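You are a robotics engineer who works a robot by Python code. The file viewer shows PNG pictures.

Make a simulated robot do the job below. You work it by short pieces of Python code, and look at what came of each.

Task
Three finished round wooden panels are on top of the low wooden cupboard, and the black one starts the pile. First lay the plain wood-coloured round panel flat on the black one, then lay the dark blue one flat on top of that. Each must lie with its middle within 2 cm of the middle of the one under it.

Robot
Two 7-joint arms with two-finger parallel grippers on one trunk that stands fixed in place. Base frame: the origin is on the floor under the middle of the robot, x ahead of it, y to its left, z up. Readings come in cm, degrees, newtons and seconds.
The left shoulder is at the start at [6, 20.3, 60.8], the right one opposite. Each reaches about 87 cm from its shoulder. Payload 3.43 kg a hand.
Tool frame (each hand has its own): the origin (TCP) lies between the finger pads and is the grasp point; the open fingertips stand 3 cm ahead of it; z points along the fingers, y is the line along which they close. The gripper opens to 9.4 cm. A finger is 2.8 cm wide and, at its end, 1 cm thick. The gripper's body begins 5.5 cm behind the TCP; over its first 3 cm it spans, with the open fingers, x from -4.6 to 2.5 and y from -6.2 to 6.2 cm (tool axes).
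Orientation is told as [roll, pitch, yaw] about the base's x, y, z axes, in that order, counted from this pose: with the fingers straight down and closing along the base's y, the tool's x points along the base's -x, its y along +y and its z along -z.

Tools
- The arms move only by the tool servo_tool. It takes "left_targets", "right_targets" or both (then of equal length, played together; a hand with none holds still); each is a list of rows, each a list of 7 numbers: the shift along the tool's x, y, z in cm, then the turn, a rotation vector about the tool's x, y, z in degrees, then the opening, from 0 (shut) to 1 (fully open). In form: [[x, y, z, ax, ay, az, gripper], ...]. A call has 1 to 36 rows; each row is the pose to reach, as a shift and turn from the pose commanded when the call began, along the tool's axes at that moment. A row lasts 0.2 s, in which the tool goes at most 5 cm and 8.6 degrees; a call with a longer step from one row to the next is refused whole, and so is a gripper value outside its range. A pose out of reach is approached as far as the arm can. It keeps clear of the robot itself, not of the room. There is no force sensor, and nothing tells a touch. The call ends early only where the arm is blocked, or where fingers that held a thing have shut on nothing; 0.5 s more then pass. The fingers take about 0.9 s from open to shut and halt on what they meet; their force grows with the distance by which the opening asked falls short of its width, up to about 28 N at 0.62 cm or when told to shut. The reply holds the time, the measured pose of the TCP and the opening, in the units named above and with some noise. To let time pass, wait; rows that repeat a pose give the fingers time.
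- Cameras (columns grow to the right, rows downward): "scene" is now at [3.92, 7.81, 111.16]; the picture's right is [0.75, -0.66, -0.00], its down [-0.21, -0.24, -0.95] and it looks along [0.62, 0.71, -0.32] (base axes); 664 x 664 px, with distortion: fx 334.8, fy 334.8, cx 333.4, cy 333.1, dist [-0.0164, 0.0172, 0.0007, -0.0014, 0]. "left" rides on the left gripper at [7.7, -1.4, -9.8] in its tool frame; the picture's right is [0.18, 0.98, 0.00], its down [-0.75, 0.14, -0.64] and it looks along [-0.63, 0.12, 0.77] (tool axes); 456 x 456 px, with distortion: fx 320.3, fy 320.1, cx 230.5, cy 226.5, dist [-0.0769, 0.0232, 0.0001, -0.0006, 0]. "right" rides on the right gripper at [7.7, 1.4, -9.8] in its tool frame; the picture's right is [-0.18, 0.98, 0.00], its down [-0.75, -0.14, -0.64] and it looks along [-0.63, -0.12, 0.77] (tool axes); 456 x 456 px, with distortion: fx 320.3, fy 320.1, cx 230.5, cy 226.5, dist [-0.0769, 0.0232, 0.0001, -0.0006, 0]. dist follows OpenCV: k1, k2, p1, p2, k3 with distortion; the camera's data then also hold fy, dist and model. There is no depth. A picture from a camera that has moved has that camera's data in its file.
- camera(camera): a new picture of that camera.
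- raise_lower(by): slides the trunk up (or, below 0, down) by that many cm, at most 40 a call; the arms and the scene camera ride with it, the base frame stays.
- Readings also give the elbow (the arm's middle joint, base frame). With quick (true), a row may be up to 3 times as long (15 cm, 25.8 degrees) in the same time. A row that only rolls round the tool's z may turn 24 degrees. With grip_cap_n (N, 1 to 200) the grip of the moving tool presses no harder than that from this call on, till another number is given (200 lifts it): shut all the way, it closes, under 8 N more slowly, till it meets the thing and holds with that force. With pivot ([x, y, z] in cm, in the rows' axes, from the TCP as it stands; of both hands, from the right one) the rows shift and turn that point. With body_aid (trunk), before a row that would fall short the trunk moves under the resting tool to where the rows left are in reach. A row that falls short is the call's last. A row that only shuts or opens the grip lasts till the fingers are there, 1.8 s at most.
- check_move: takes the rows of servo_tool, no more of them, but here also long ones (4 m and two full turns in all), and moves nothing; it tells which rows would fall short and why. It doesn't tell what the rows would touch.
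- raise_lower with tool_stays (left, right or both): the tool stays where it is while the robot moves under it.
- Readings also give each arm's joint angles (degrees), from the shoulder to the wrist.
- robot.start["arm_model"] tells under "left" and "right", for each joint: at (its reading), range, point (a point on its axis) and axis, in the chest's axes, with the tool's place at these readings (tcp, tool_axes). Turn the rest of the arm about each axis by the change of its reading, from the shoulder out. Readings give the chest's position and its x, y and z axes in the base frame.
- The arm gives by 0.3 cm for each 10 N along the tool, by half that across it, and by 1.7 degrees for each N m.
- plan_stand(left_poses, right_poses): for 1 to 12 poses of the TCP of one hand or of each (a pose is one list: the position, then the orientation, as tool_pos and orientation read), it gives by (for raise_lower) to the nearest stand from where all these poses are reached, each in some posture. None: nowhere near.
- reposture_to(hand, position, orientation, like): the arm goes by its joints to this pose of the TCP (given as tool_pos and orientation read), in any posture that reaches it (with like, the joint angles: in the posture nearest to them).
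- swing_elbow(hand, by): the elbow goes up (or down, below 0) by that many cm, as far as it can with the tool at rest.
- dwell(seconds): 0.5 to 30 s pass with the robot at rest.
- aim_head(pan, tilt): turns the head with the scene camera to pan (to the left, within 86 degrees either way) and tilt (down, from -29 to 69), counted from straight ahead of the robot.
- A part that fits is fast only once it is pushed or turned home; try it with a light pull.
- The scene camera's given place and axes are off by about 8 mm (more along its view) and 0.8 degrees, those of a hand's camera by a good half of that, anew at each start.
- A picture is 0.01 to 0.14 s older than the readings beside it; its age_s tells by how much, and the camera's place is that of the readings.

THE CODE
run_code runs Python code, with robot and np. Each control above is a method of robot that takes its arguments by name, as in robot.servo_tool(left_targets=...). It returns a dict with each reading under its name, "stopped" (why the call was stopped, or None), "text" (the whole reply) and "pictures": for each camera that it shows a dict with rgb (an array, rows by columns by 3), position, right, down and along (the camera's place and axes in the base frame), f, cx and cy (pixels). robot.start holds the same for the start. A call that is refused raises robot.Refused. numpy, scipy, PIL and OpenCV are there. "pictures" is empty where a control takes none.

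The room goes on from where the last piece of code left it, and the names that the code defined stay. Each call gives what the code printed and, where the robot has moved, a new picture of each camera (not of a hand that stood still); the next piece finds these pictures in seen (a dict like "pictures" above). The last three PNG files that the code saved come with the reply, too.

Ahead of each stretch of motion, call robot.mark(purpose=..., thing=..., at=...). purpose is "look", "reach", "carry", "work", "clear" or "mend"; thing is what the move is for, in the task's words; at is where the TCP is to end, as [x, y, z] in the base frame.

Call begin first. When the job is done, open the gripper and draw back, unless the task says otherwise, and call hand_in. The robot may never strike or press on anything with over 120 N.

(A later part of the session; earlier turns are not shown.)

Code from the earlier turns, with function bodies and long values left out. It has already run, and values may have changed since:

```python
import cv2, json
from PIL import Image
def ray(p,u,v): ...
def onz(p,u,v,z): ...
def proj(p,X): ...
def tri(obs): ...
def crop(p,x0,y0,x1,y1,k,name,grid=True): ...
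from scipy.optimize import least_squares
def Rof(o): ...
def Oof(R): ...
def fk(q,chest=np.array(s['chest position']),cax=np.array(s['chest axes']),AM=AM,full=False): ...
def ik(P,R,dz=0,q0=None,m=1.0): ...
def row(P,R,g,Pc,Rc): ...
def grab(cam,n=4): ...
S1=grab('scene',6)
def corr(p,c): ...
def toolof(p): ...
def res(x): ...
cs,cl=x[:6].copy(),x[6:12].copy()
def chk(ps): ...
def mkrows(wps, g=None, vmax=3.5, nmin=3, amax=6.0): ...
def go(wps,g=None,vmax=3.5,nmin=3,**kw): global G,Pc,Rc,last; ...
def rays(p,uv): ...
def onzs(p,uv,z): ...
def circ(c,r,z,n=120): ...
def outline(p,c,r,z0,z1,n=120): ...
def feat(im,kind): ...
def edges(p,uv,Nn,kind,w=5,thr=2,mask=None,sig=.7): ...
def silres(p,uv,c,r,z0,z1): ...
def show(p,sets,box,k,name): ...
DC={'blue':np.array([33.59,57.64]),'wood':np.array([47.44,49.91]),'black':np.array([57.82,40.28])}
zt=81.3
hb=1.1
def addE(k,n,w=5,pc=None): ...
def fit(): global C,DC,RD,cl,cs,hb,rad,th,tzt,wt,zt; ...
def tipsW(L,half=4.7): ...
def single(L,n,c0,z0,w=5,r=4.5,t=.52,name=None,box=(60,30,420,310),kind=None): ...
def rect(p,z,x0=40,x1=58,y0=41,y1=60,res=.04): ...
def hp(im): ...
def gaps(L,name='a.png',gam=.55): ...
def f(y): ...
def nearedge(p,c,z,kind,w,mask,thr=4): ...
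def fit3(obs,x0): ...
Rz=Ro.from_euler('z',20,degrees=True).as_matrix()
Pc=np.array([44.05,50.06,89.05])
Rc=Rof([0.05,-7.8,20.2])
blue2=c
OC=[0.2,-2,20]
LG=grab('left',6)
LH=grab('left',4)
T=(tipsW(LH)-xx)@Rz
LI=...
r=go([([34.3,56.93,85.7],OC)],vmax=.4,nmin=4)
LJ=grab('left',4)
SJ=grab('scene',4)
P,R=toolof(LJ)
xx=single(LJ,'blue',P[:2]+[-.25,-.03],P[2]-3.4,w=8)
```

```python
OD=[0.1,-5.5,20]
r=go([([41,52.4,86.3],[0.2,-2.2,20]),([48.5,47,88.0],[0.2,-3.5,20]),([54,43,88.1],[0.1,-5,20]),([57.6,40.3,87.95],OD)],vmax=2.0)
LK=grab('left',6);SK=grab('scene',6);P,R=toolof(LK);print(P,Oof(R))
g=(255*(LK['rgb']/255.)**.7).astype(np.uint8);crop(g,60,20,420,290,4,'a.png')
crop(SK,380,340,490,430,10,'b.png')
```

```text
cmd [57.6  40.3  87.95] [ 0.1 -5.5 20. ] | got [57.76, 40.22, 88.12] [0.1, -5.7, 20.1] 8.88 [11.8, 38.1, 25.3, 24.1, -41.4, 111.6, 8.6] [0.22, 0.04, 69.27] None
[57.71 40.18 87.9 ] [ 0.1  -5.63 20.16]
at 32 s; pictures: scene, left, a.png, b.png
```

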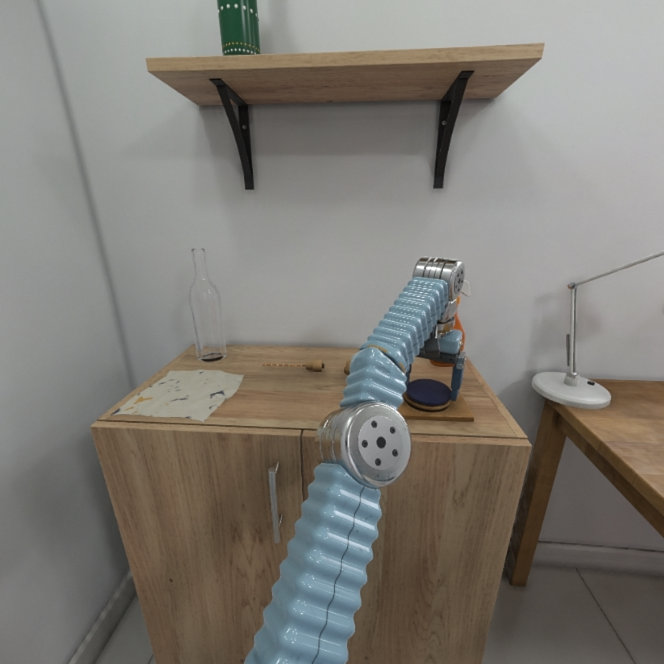

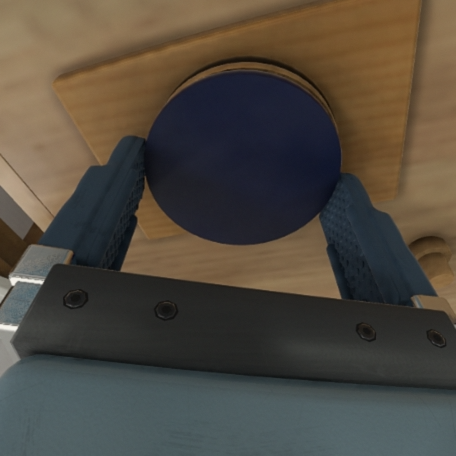

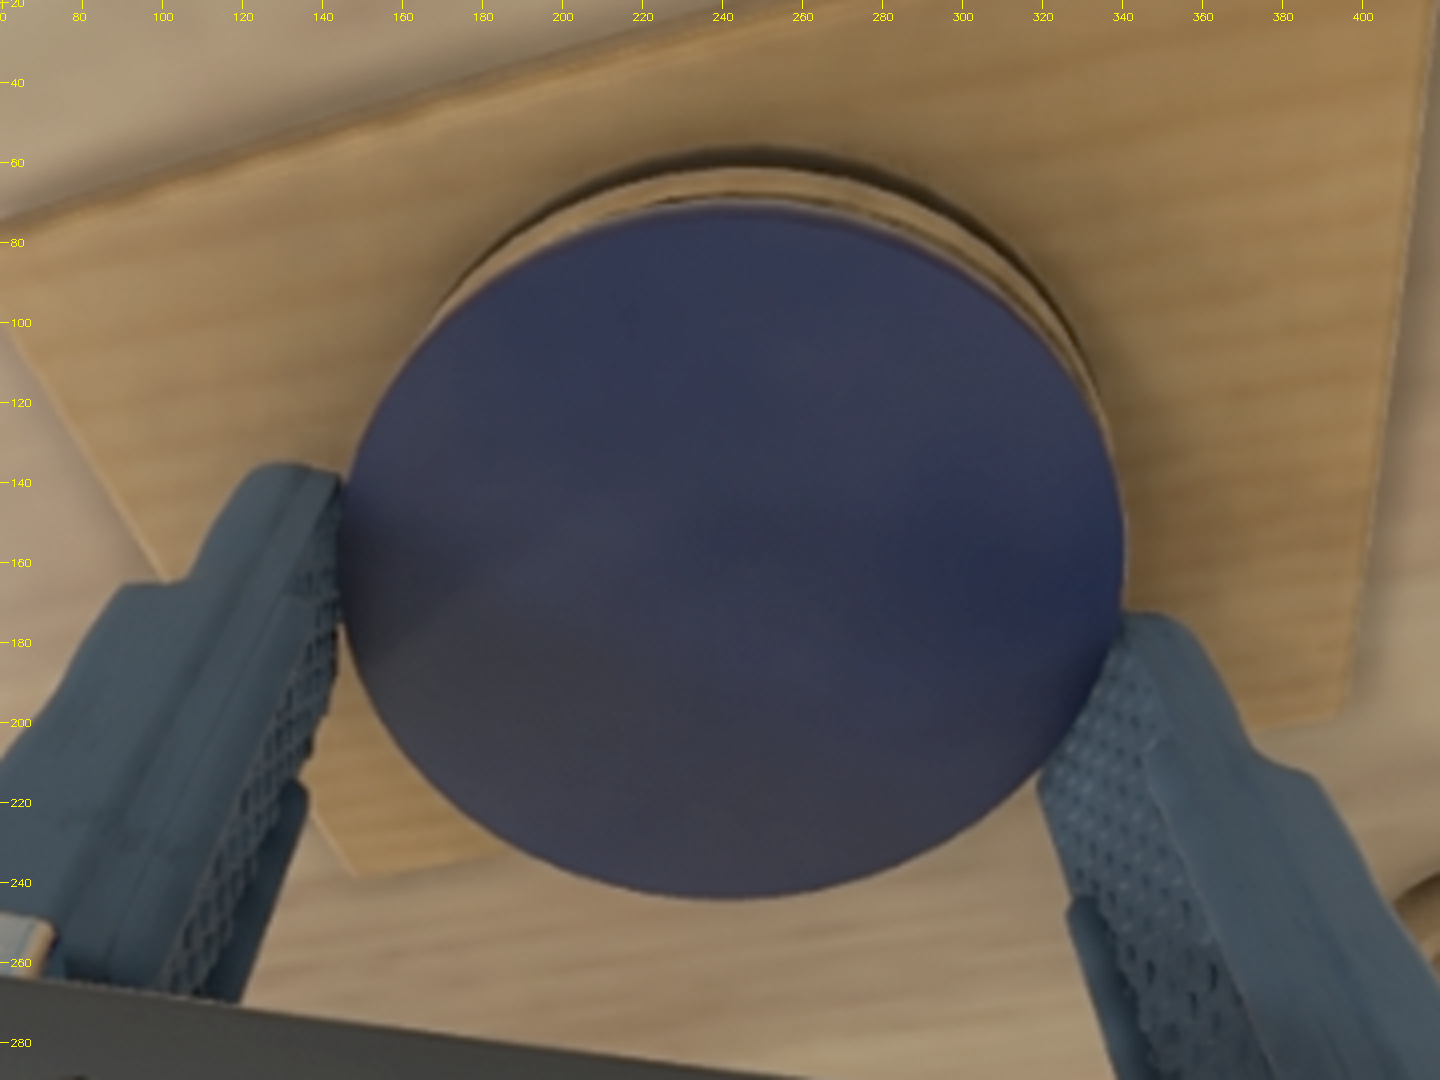

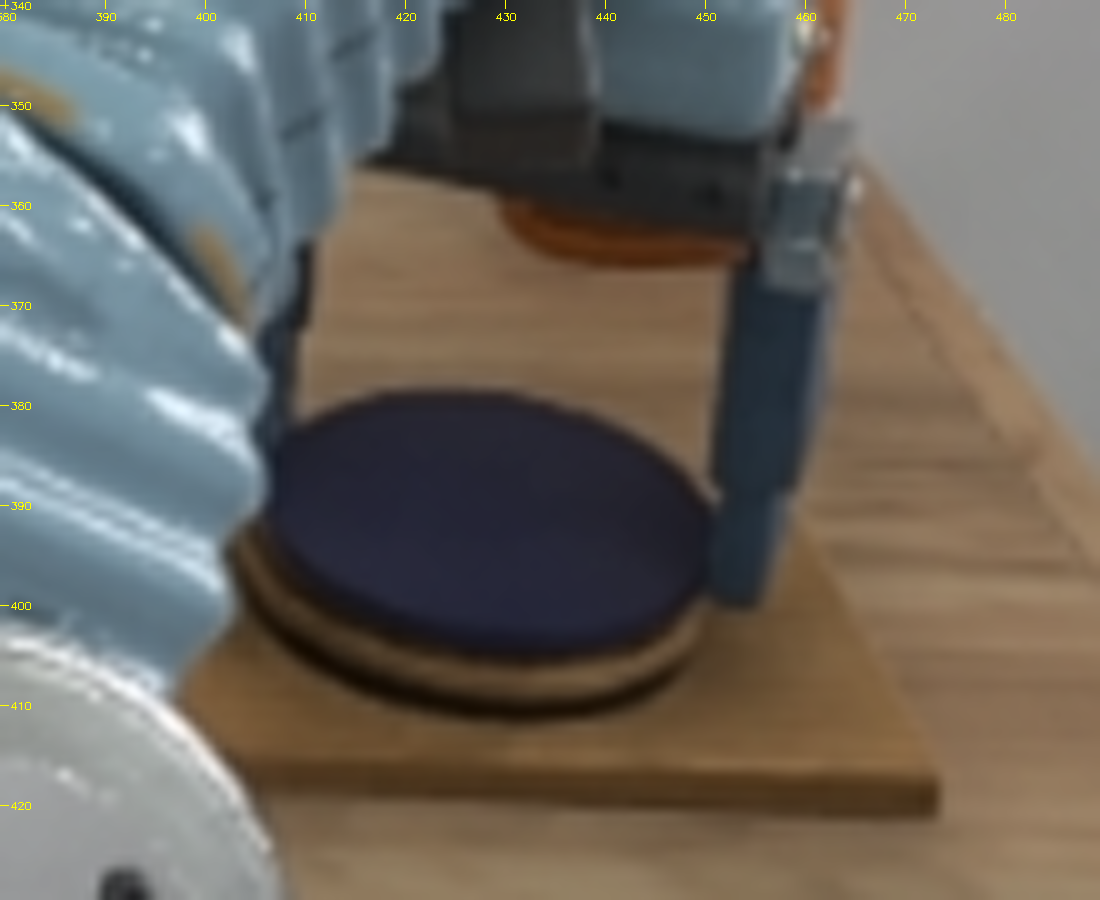

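```python
OE=[0.1,-4.2,20]
r=go([([57.62,40.42,87.2],OE)],vmax=.5,nmin=3)
if r is not None:
    LM=grab('left',3);print(toolof(LM)[0],r['chest axes'])
    robot.mark(purpose='clear',thing='dark blue round panel',at=[46,39,92])
    r=robot.servo_tool(left_targets=[row(Pc,Rc,1,Pc,Rc)]);G=1.0;print(r['left_tool_pos'],r['left_gripper_width'],r['stopped'])
    LN=grab('left',3)
    Image.fromarray(cv2.resize(np.hstack([LM['rgb'][40:260,110:380],LN['rgb'][40:260,110:380]]),None,fx=3,fy=3,interpolation=cv2.INTER_CUBIC)).save('a.png')
```

```text
cmd [57.62 40.42 87.2 ] [ 0.1 -4.2 20. ] | got [57.64, 40.44, 87.37] [-0.1, -4.5, 20.2] 8.88 [12.4, 38.5, 25.3, 24.4, -40.8, 111.9, 8.5] [0.2, 0.03, 69.28] None
[57.64 40.34 87.38] [[1.0, 0.0, -0.0023], [0.0, 1.0, -0.0003], [0.0023, 0.0003, 1.0]]
[57.62, 40.45, 87.24] 9.4 None
at 33 s; pictures: scene, left, a.png
```

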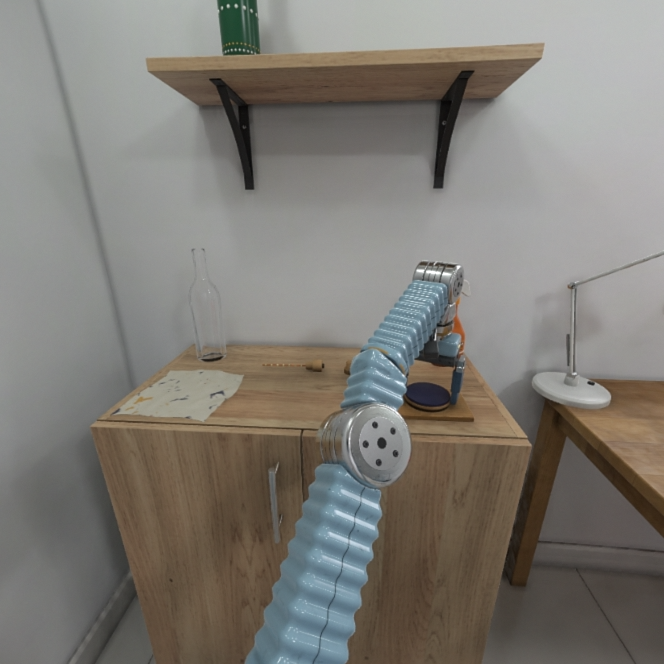

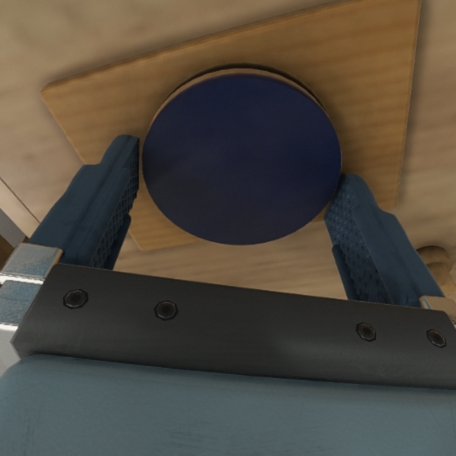

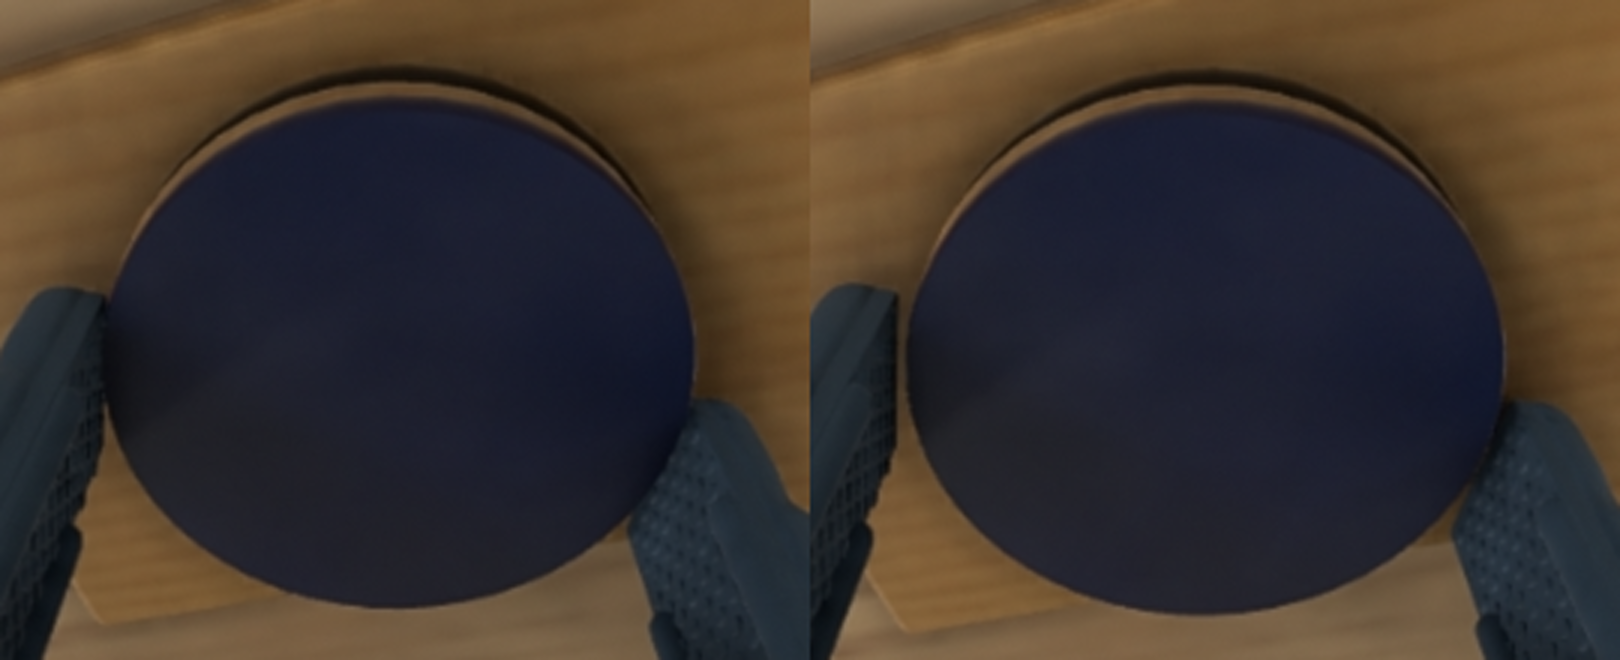

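```python
robot.mark(purpose='clear',thing='dark blue round panel',at=[38,43,95])
r=go([([57.3,40.28,88.6],[0.1,-8,20]),([52,39.8,92],[0,-11,20]),([38,43,95],[0,-12,20])],vmax=3.5)
SZ=grab('scene',8);LZ=grab('left',4)
ps=corr(SZ,cs)
uv,Nn,near=outline(ps,DC['black'],4.5,zt+hb,zt+hb+3*.52)
e=edges(ps,uv[~near],Nn[~near],'dark',3,5);e2=edges(ps,uv[near],Nn[near],'dark',1.5,4)
zb=zt+hb
ct=least_squares(lambda y:silres(ps,e,y,4.5,zb+1.56,zb+1.56),DC['black'],loss='soft_l1').x
cb=least_squares(lambda y:silres(ps,e2,y,4.5,zb,zb),DC['black'],loss='soft_l1').x
print('blue',ct,'black',cb,'black at start',DC['black'])
crop(SZ,380,360,490,430,10,'a.png')
Image.fromarray(cv2.resize(np.vstack([S1['rgb'][270:460,90:560],SZ['rgb'][270:460,90:560]]),None,fx=3,fy=3,interpolation=cv2.INTER_CUBIC)).save('b.png')
```

```text
cmd [38. 43. 95.] [  0. -12.  20.] | got [37.97, 43.03, 95.06] [0.0, -12.1, 19.9] 9.4 [37.2, -5.9, 24.5, 72.0, -18.2, 95.9, 0.7] [0.21, -0.05, 69.29] None
blue [57.9  40.34] black [57.6  40.15] black at start [57.68 40.22]
at 36 s; pictures: scene, left, a.png, b.png
```

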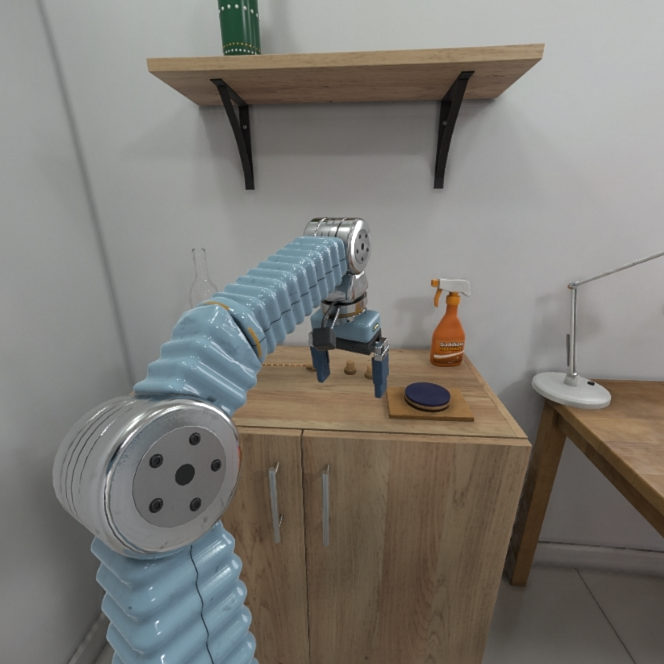

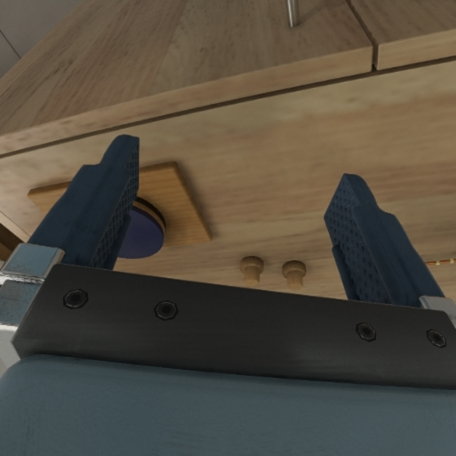

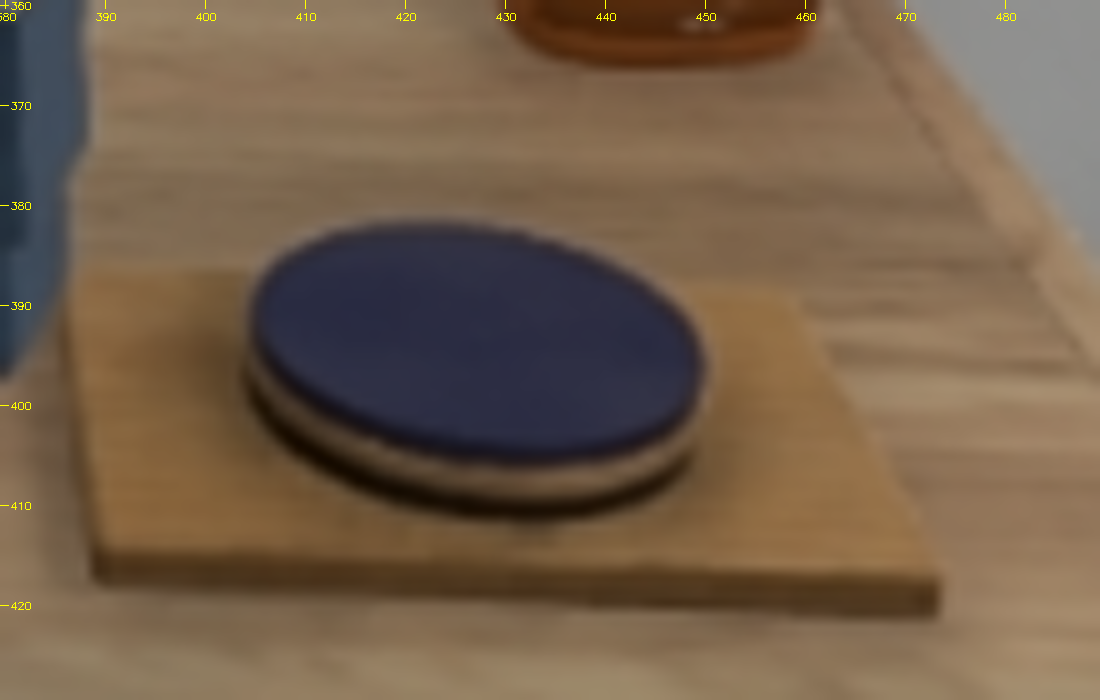

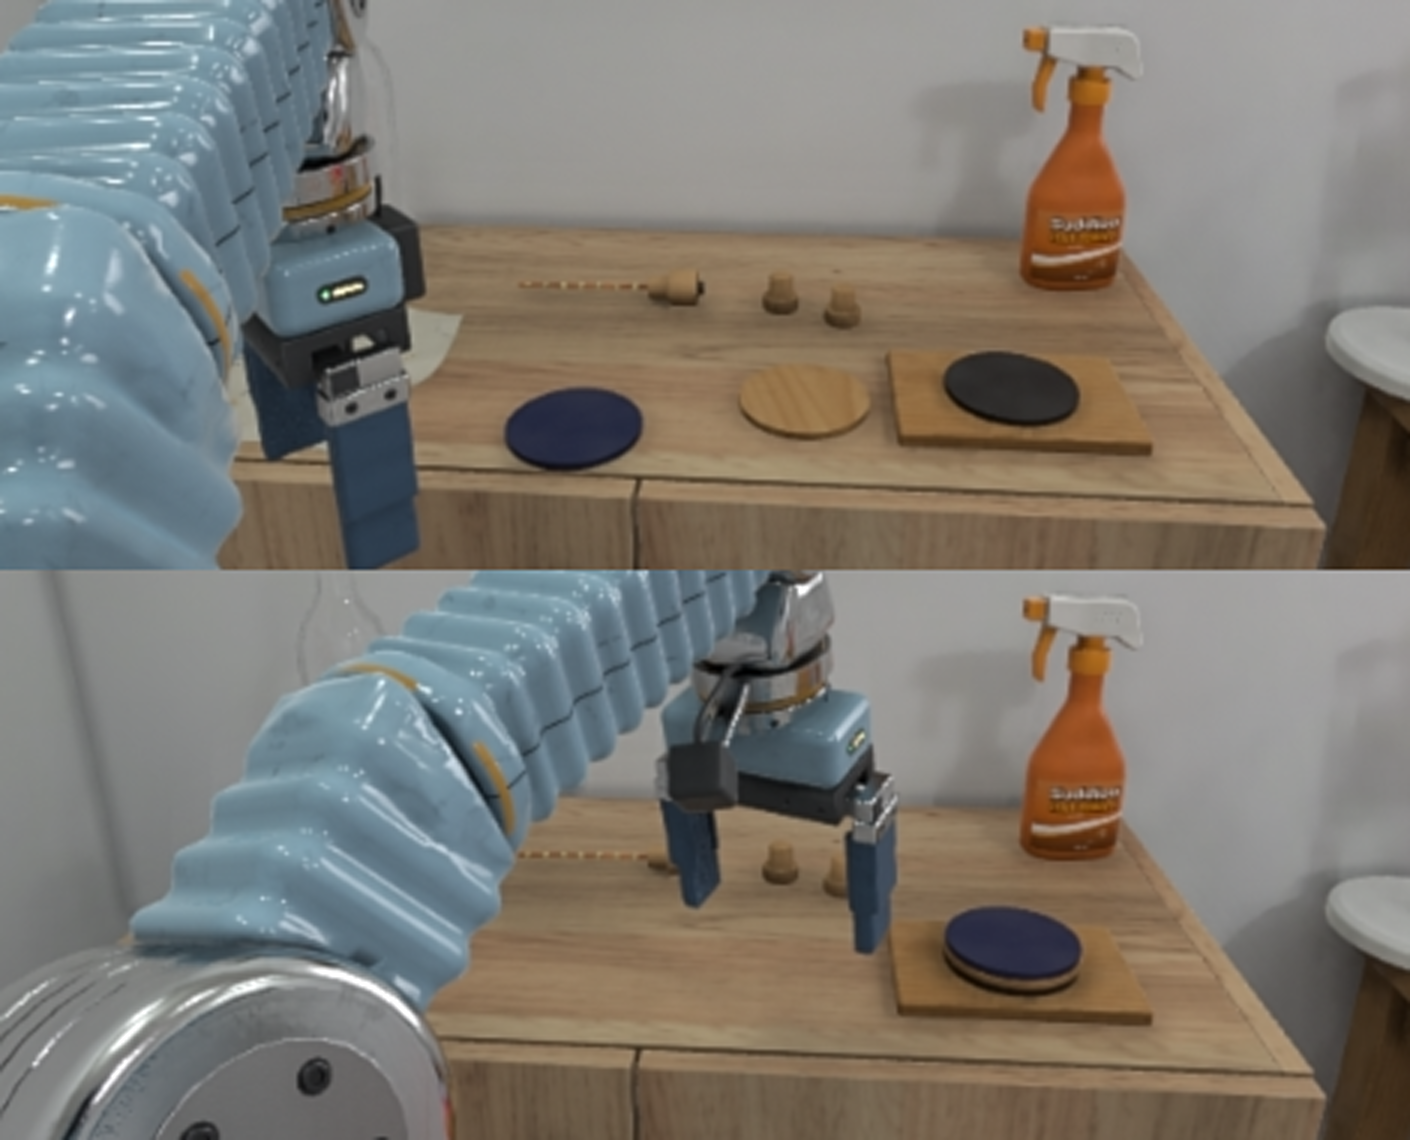

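Request:
hand_in()

```text
Handed in.
```

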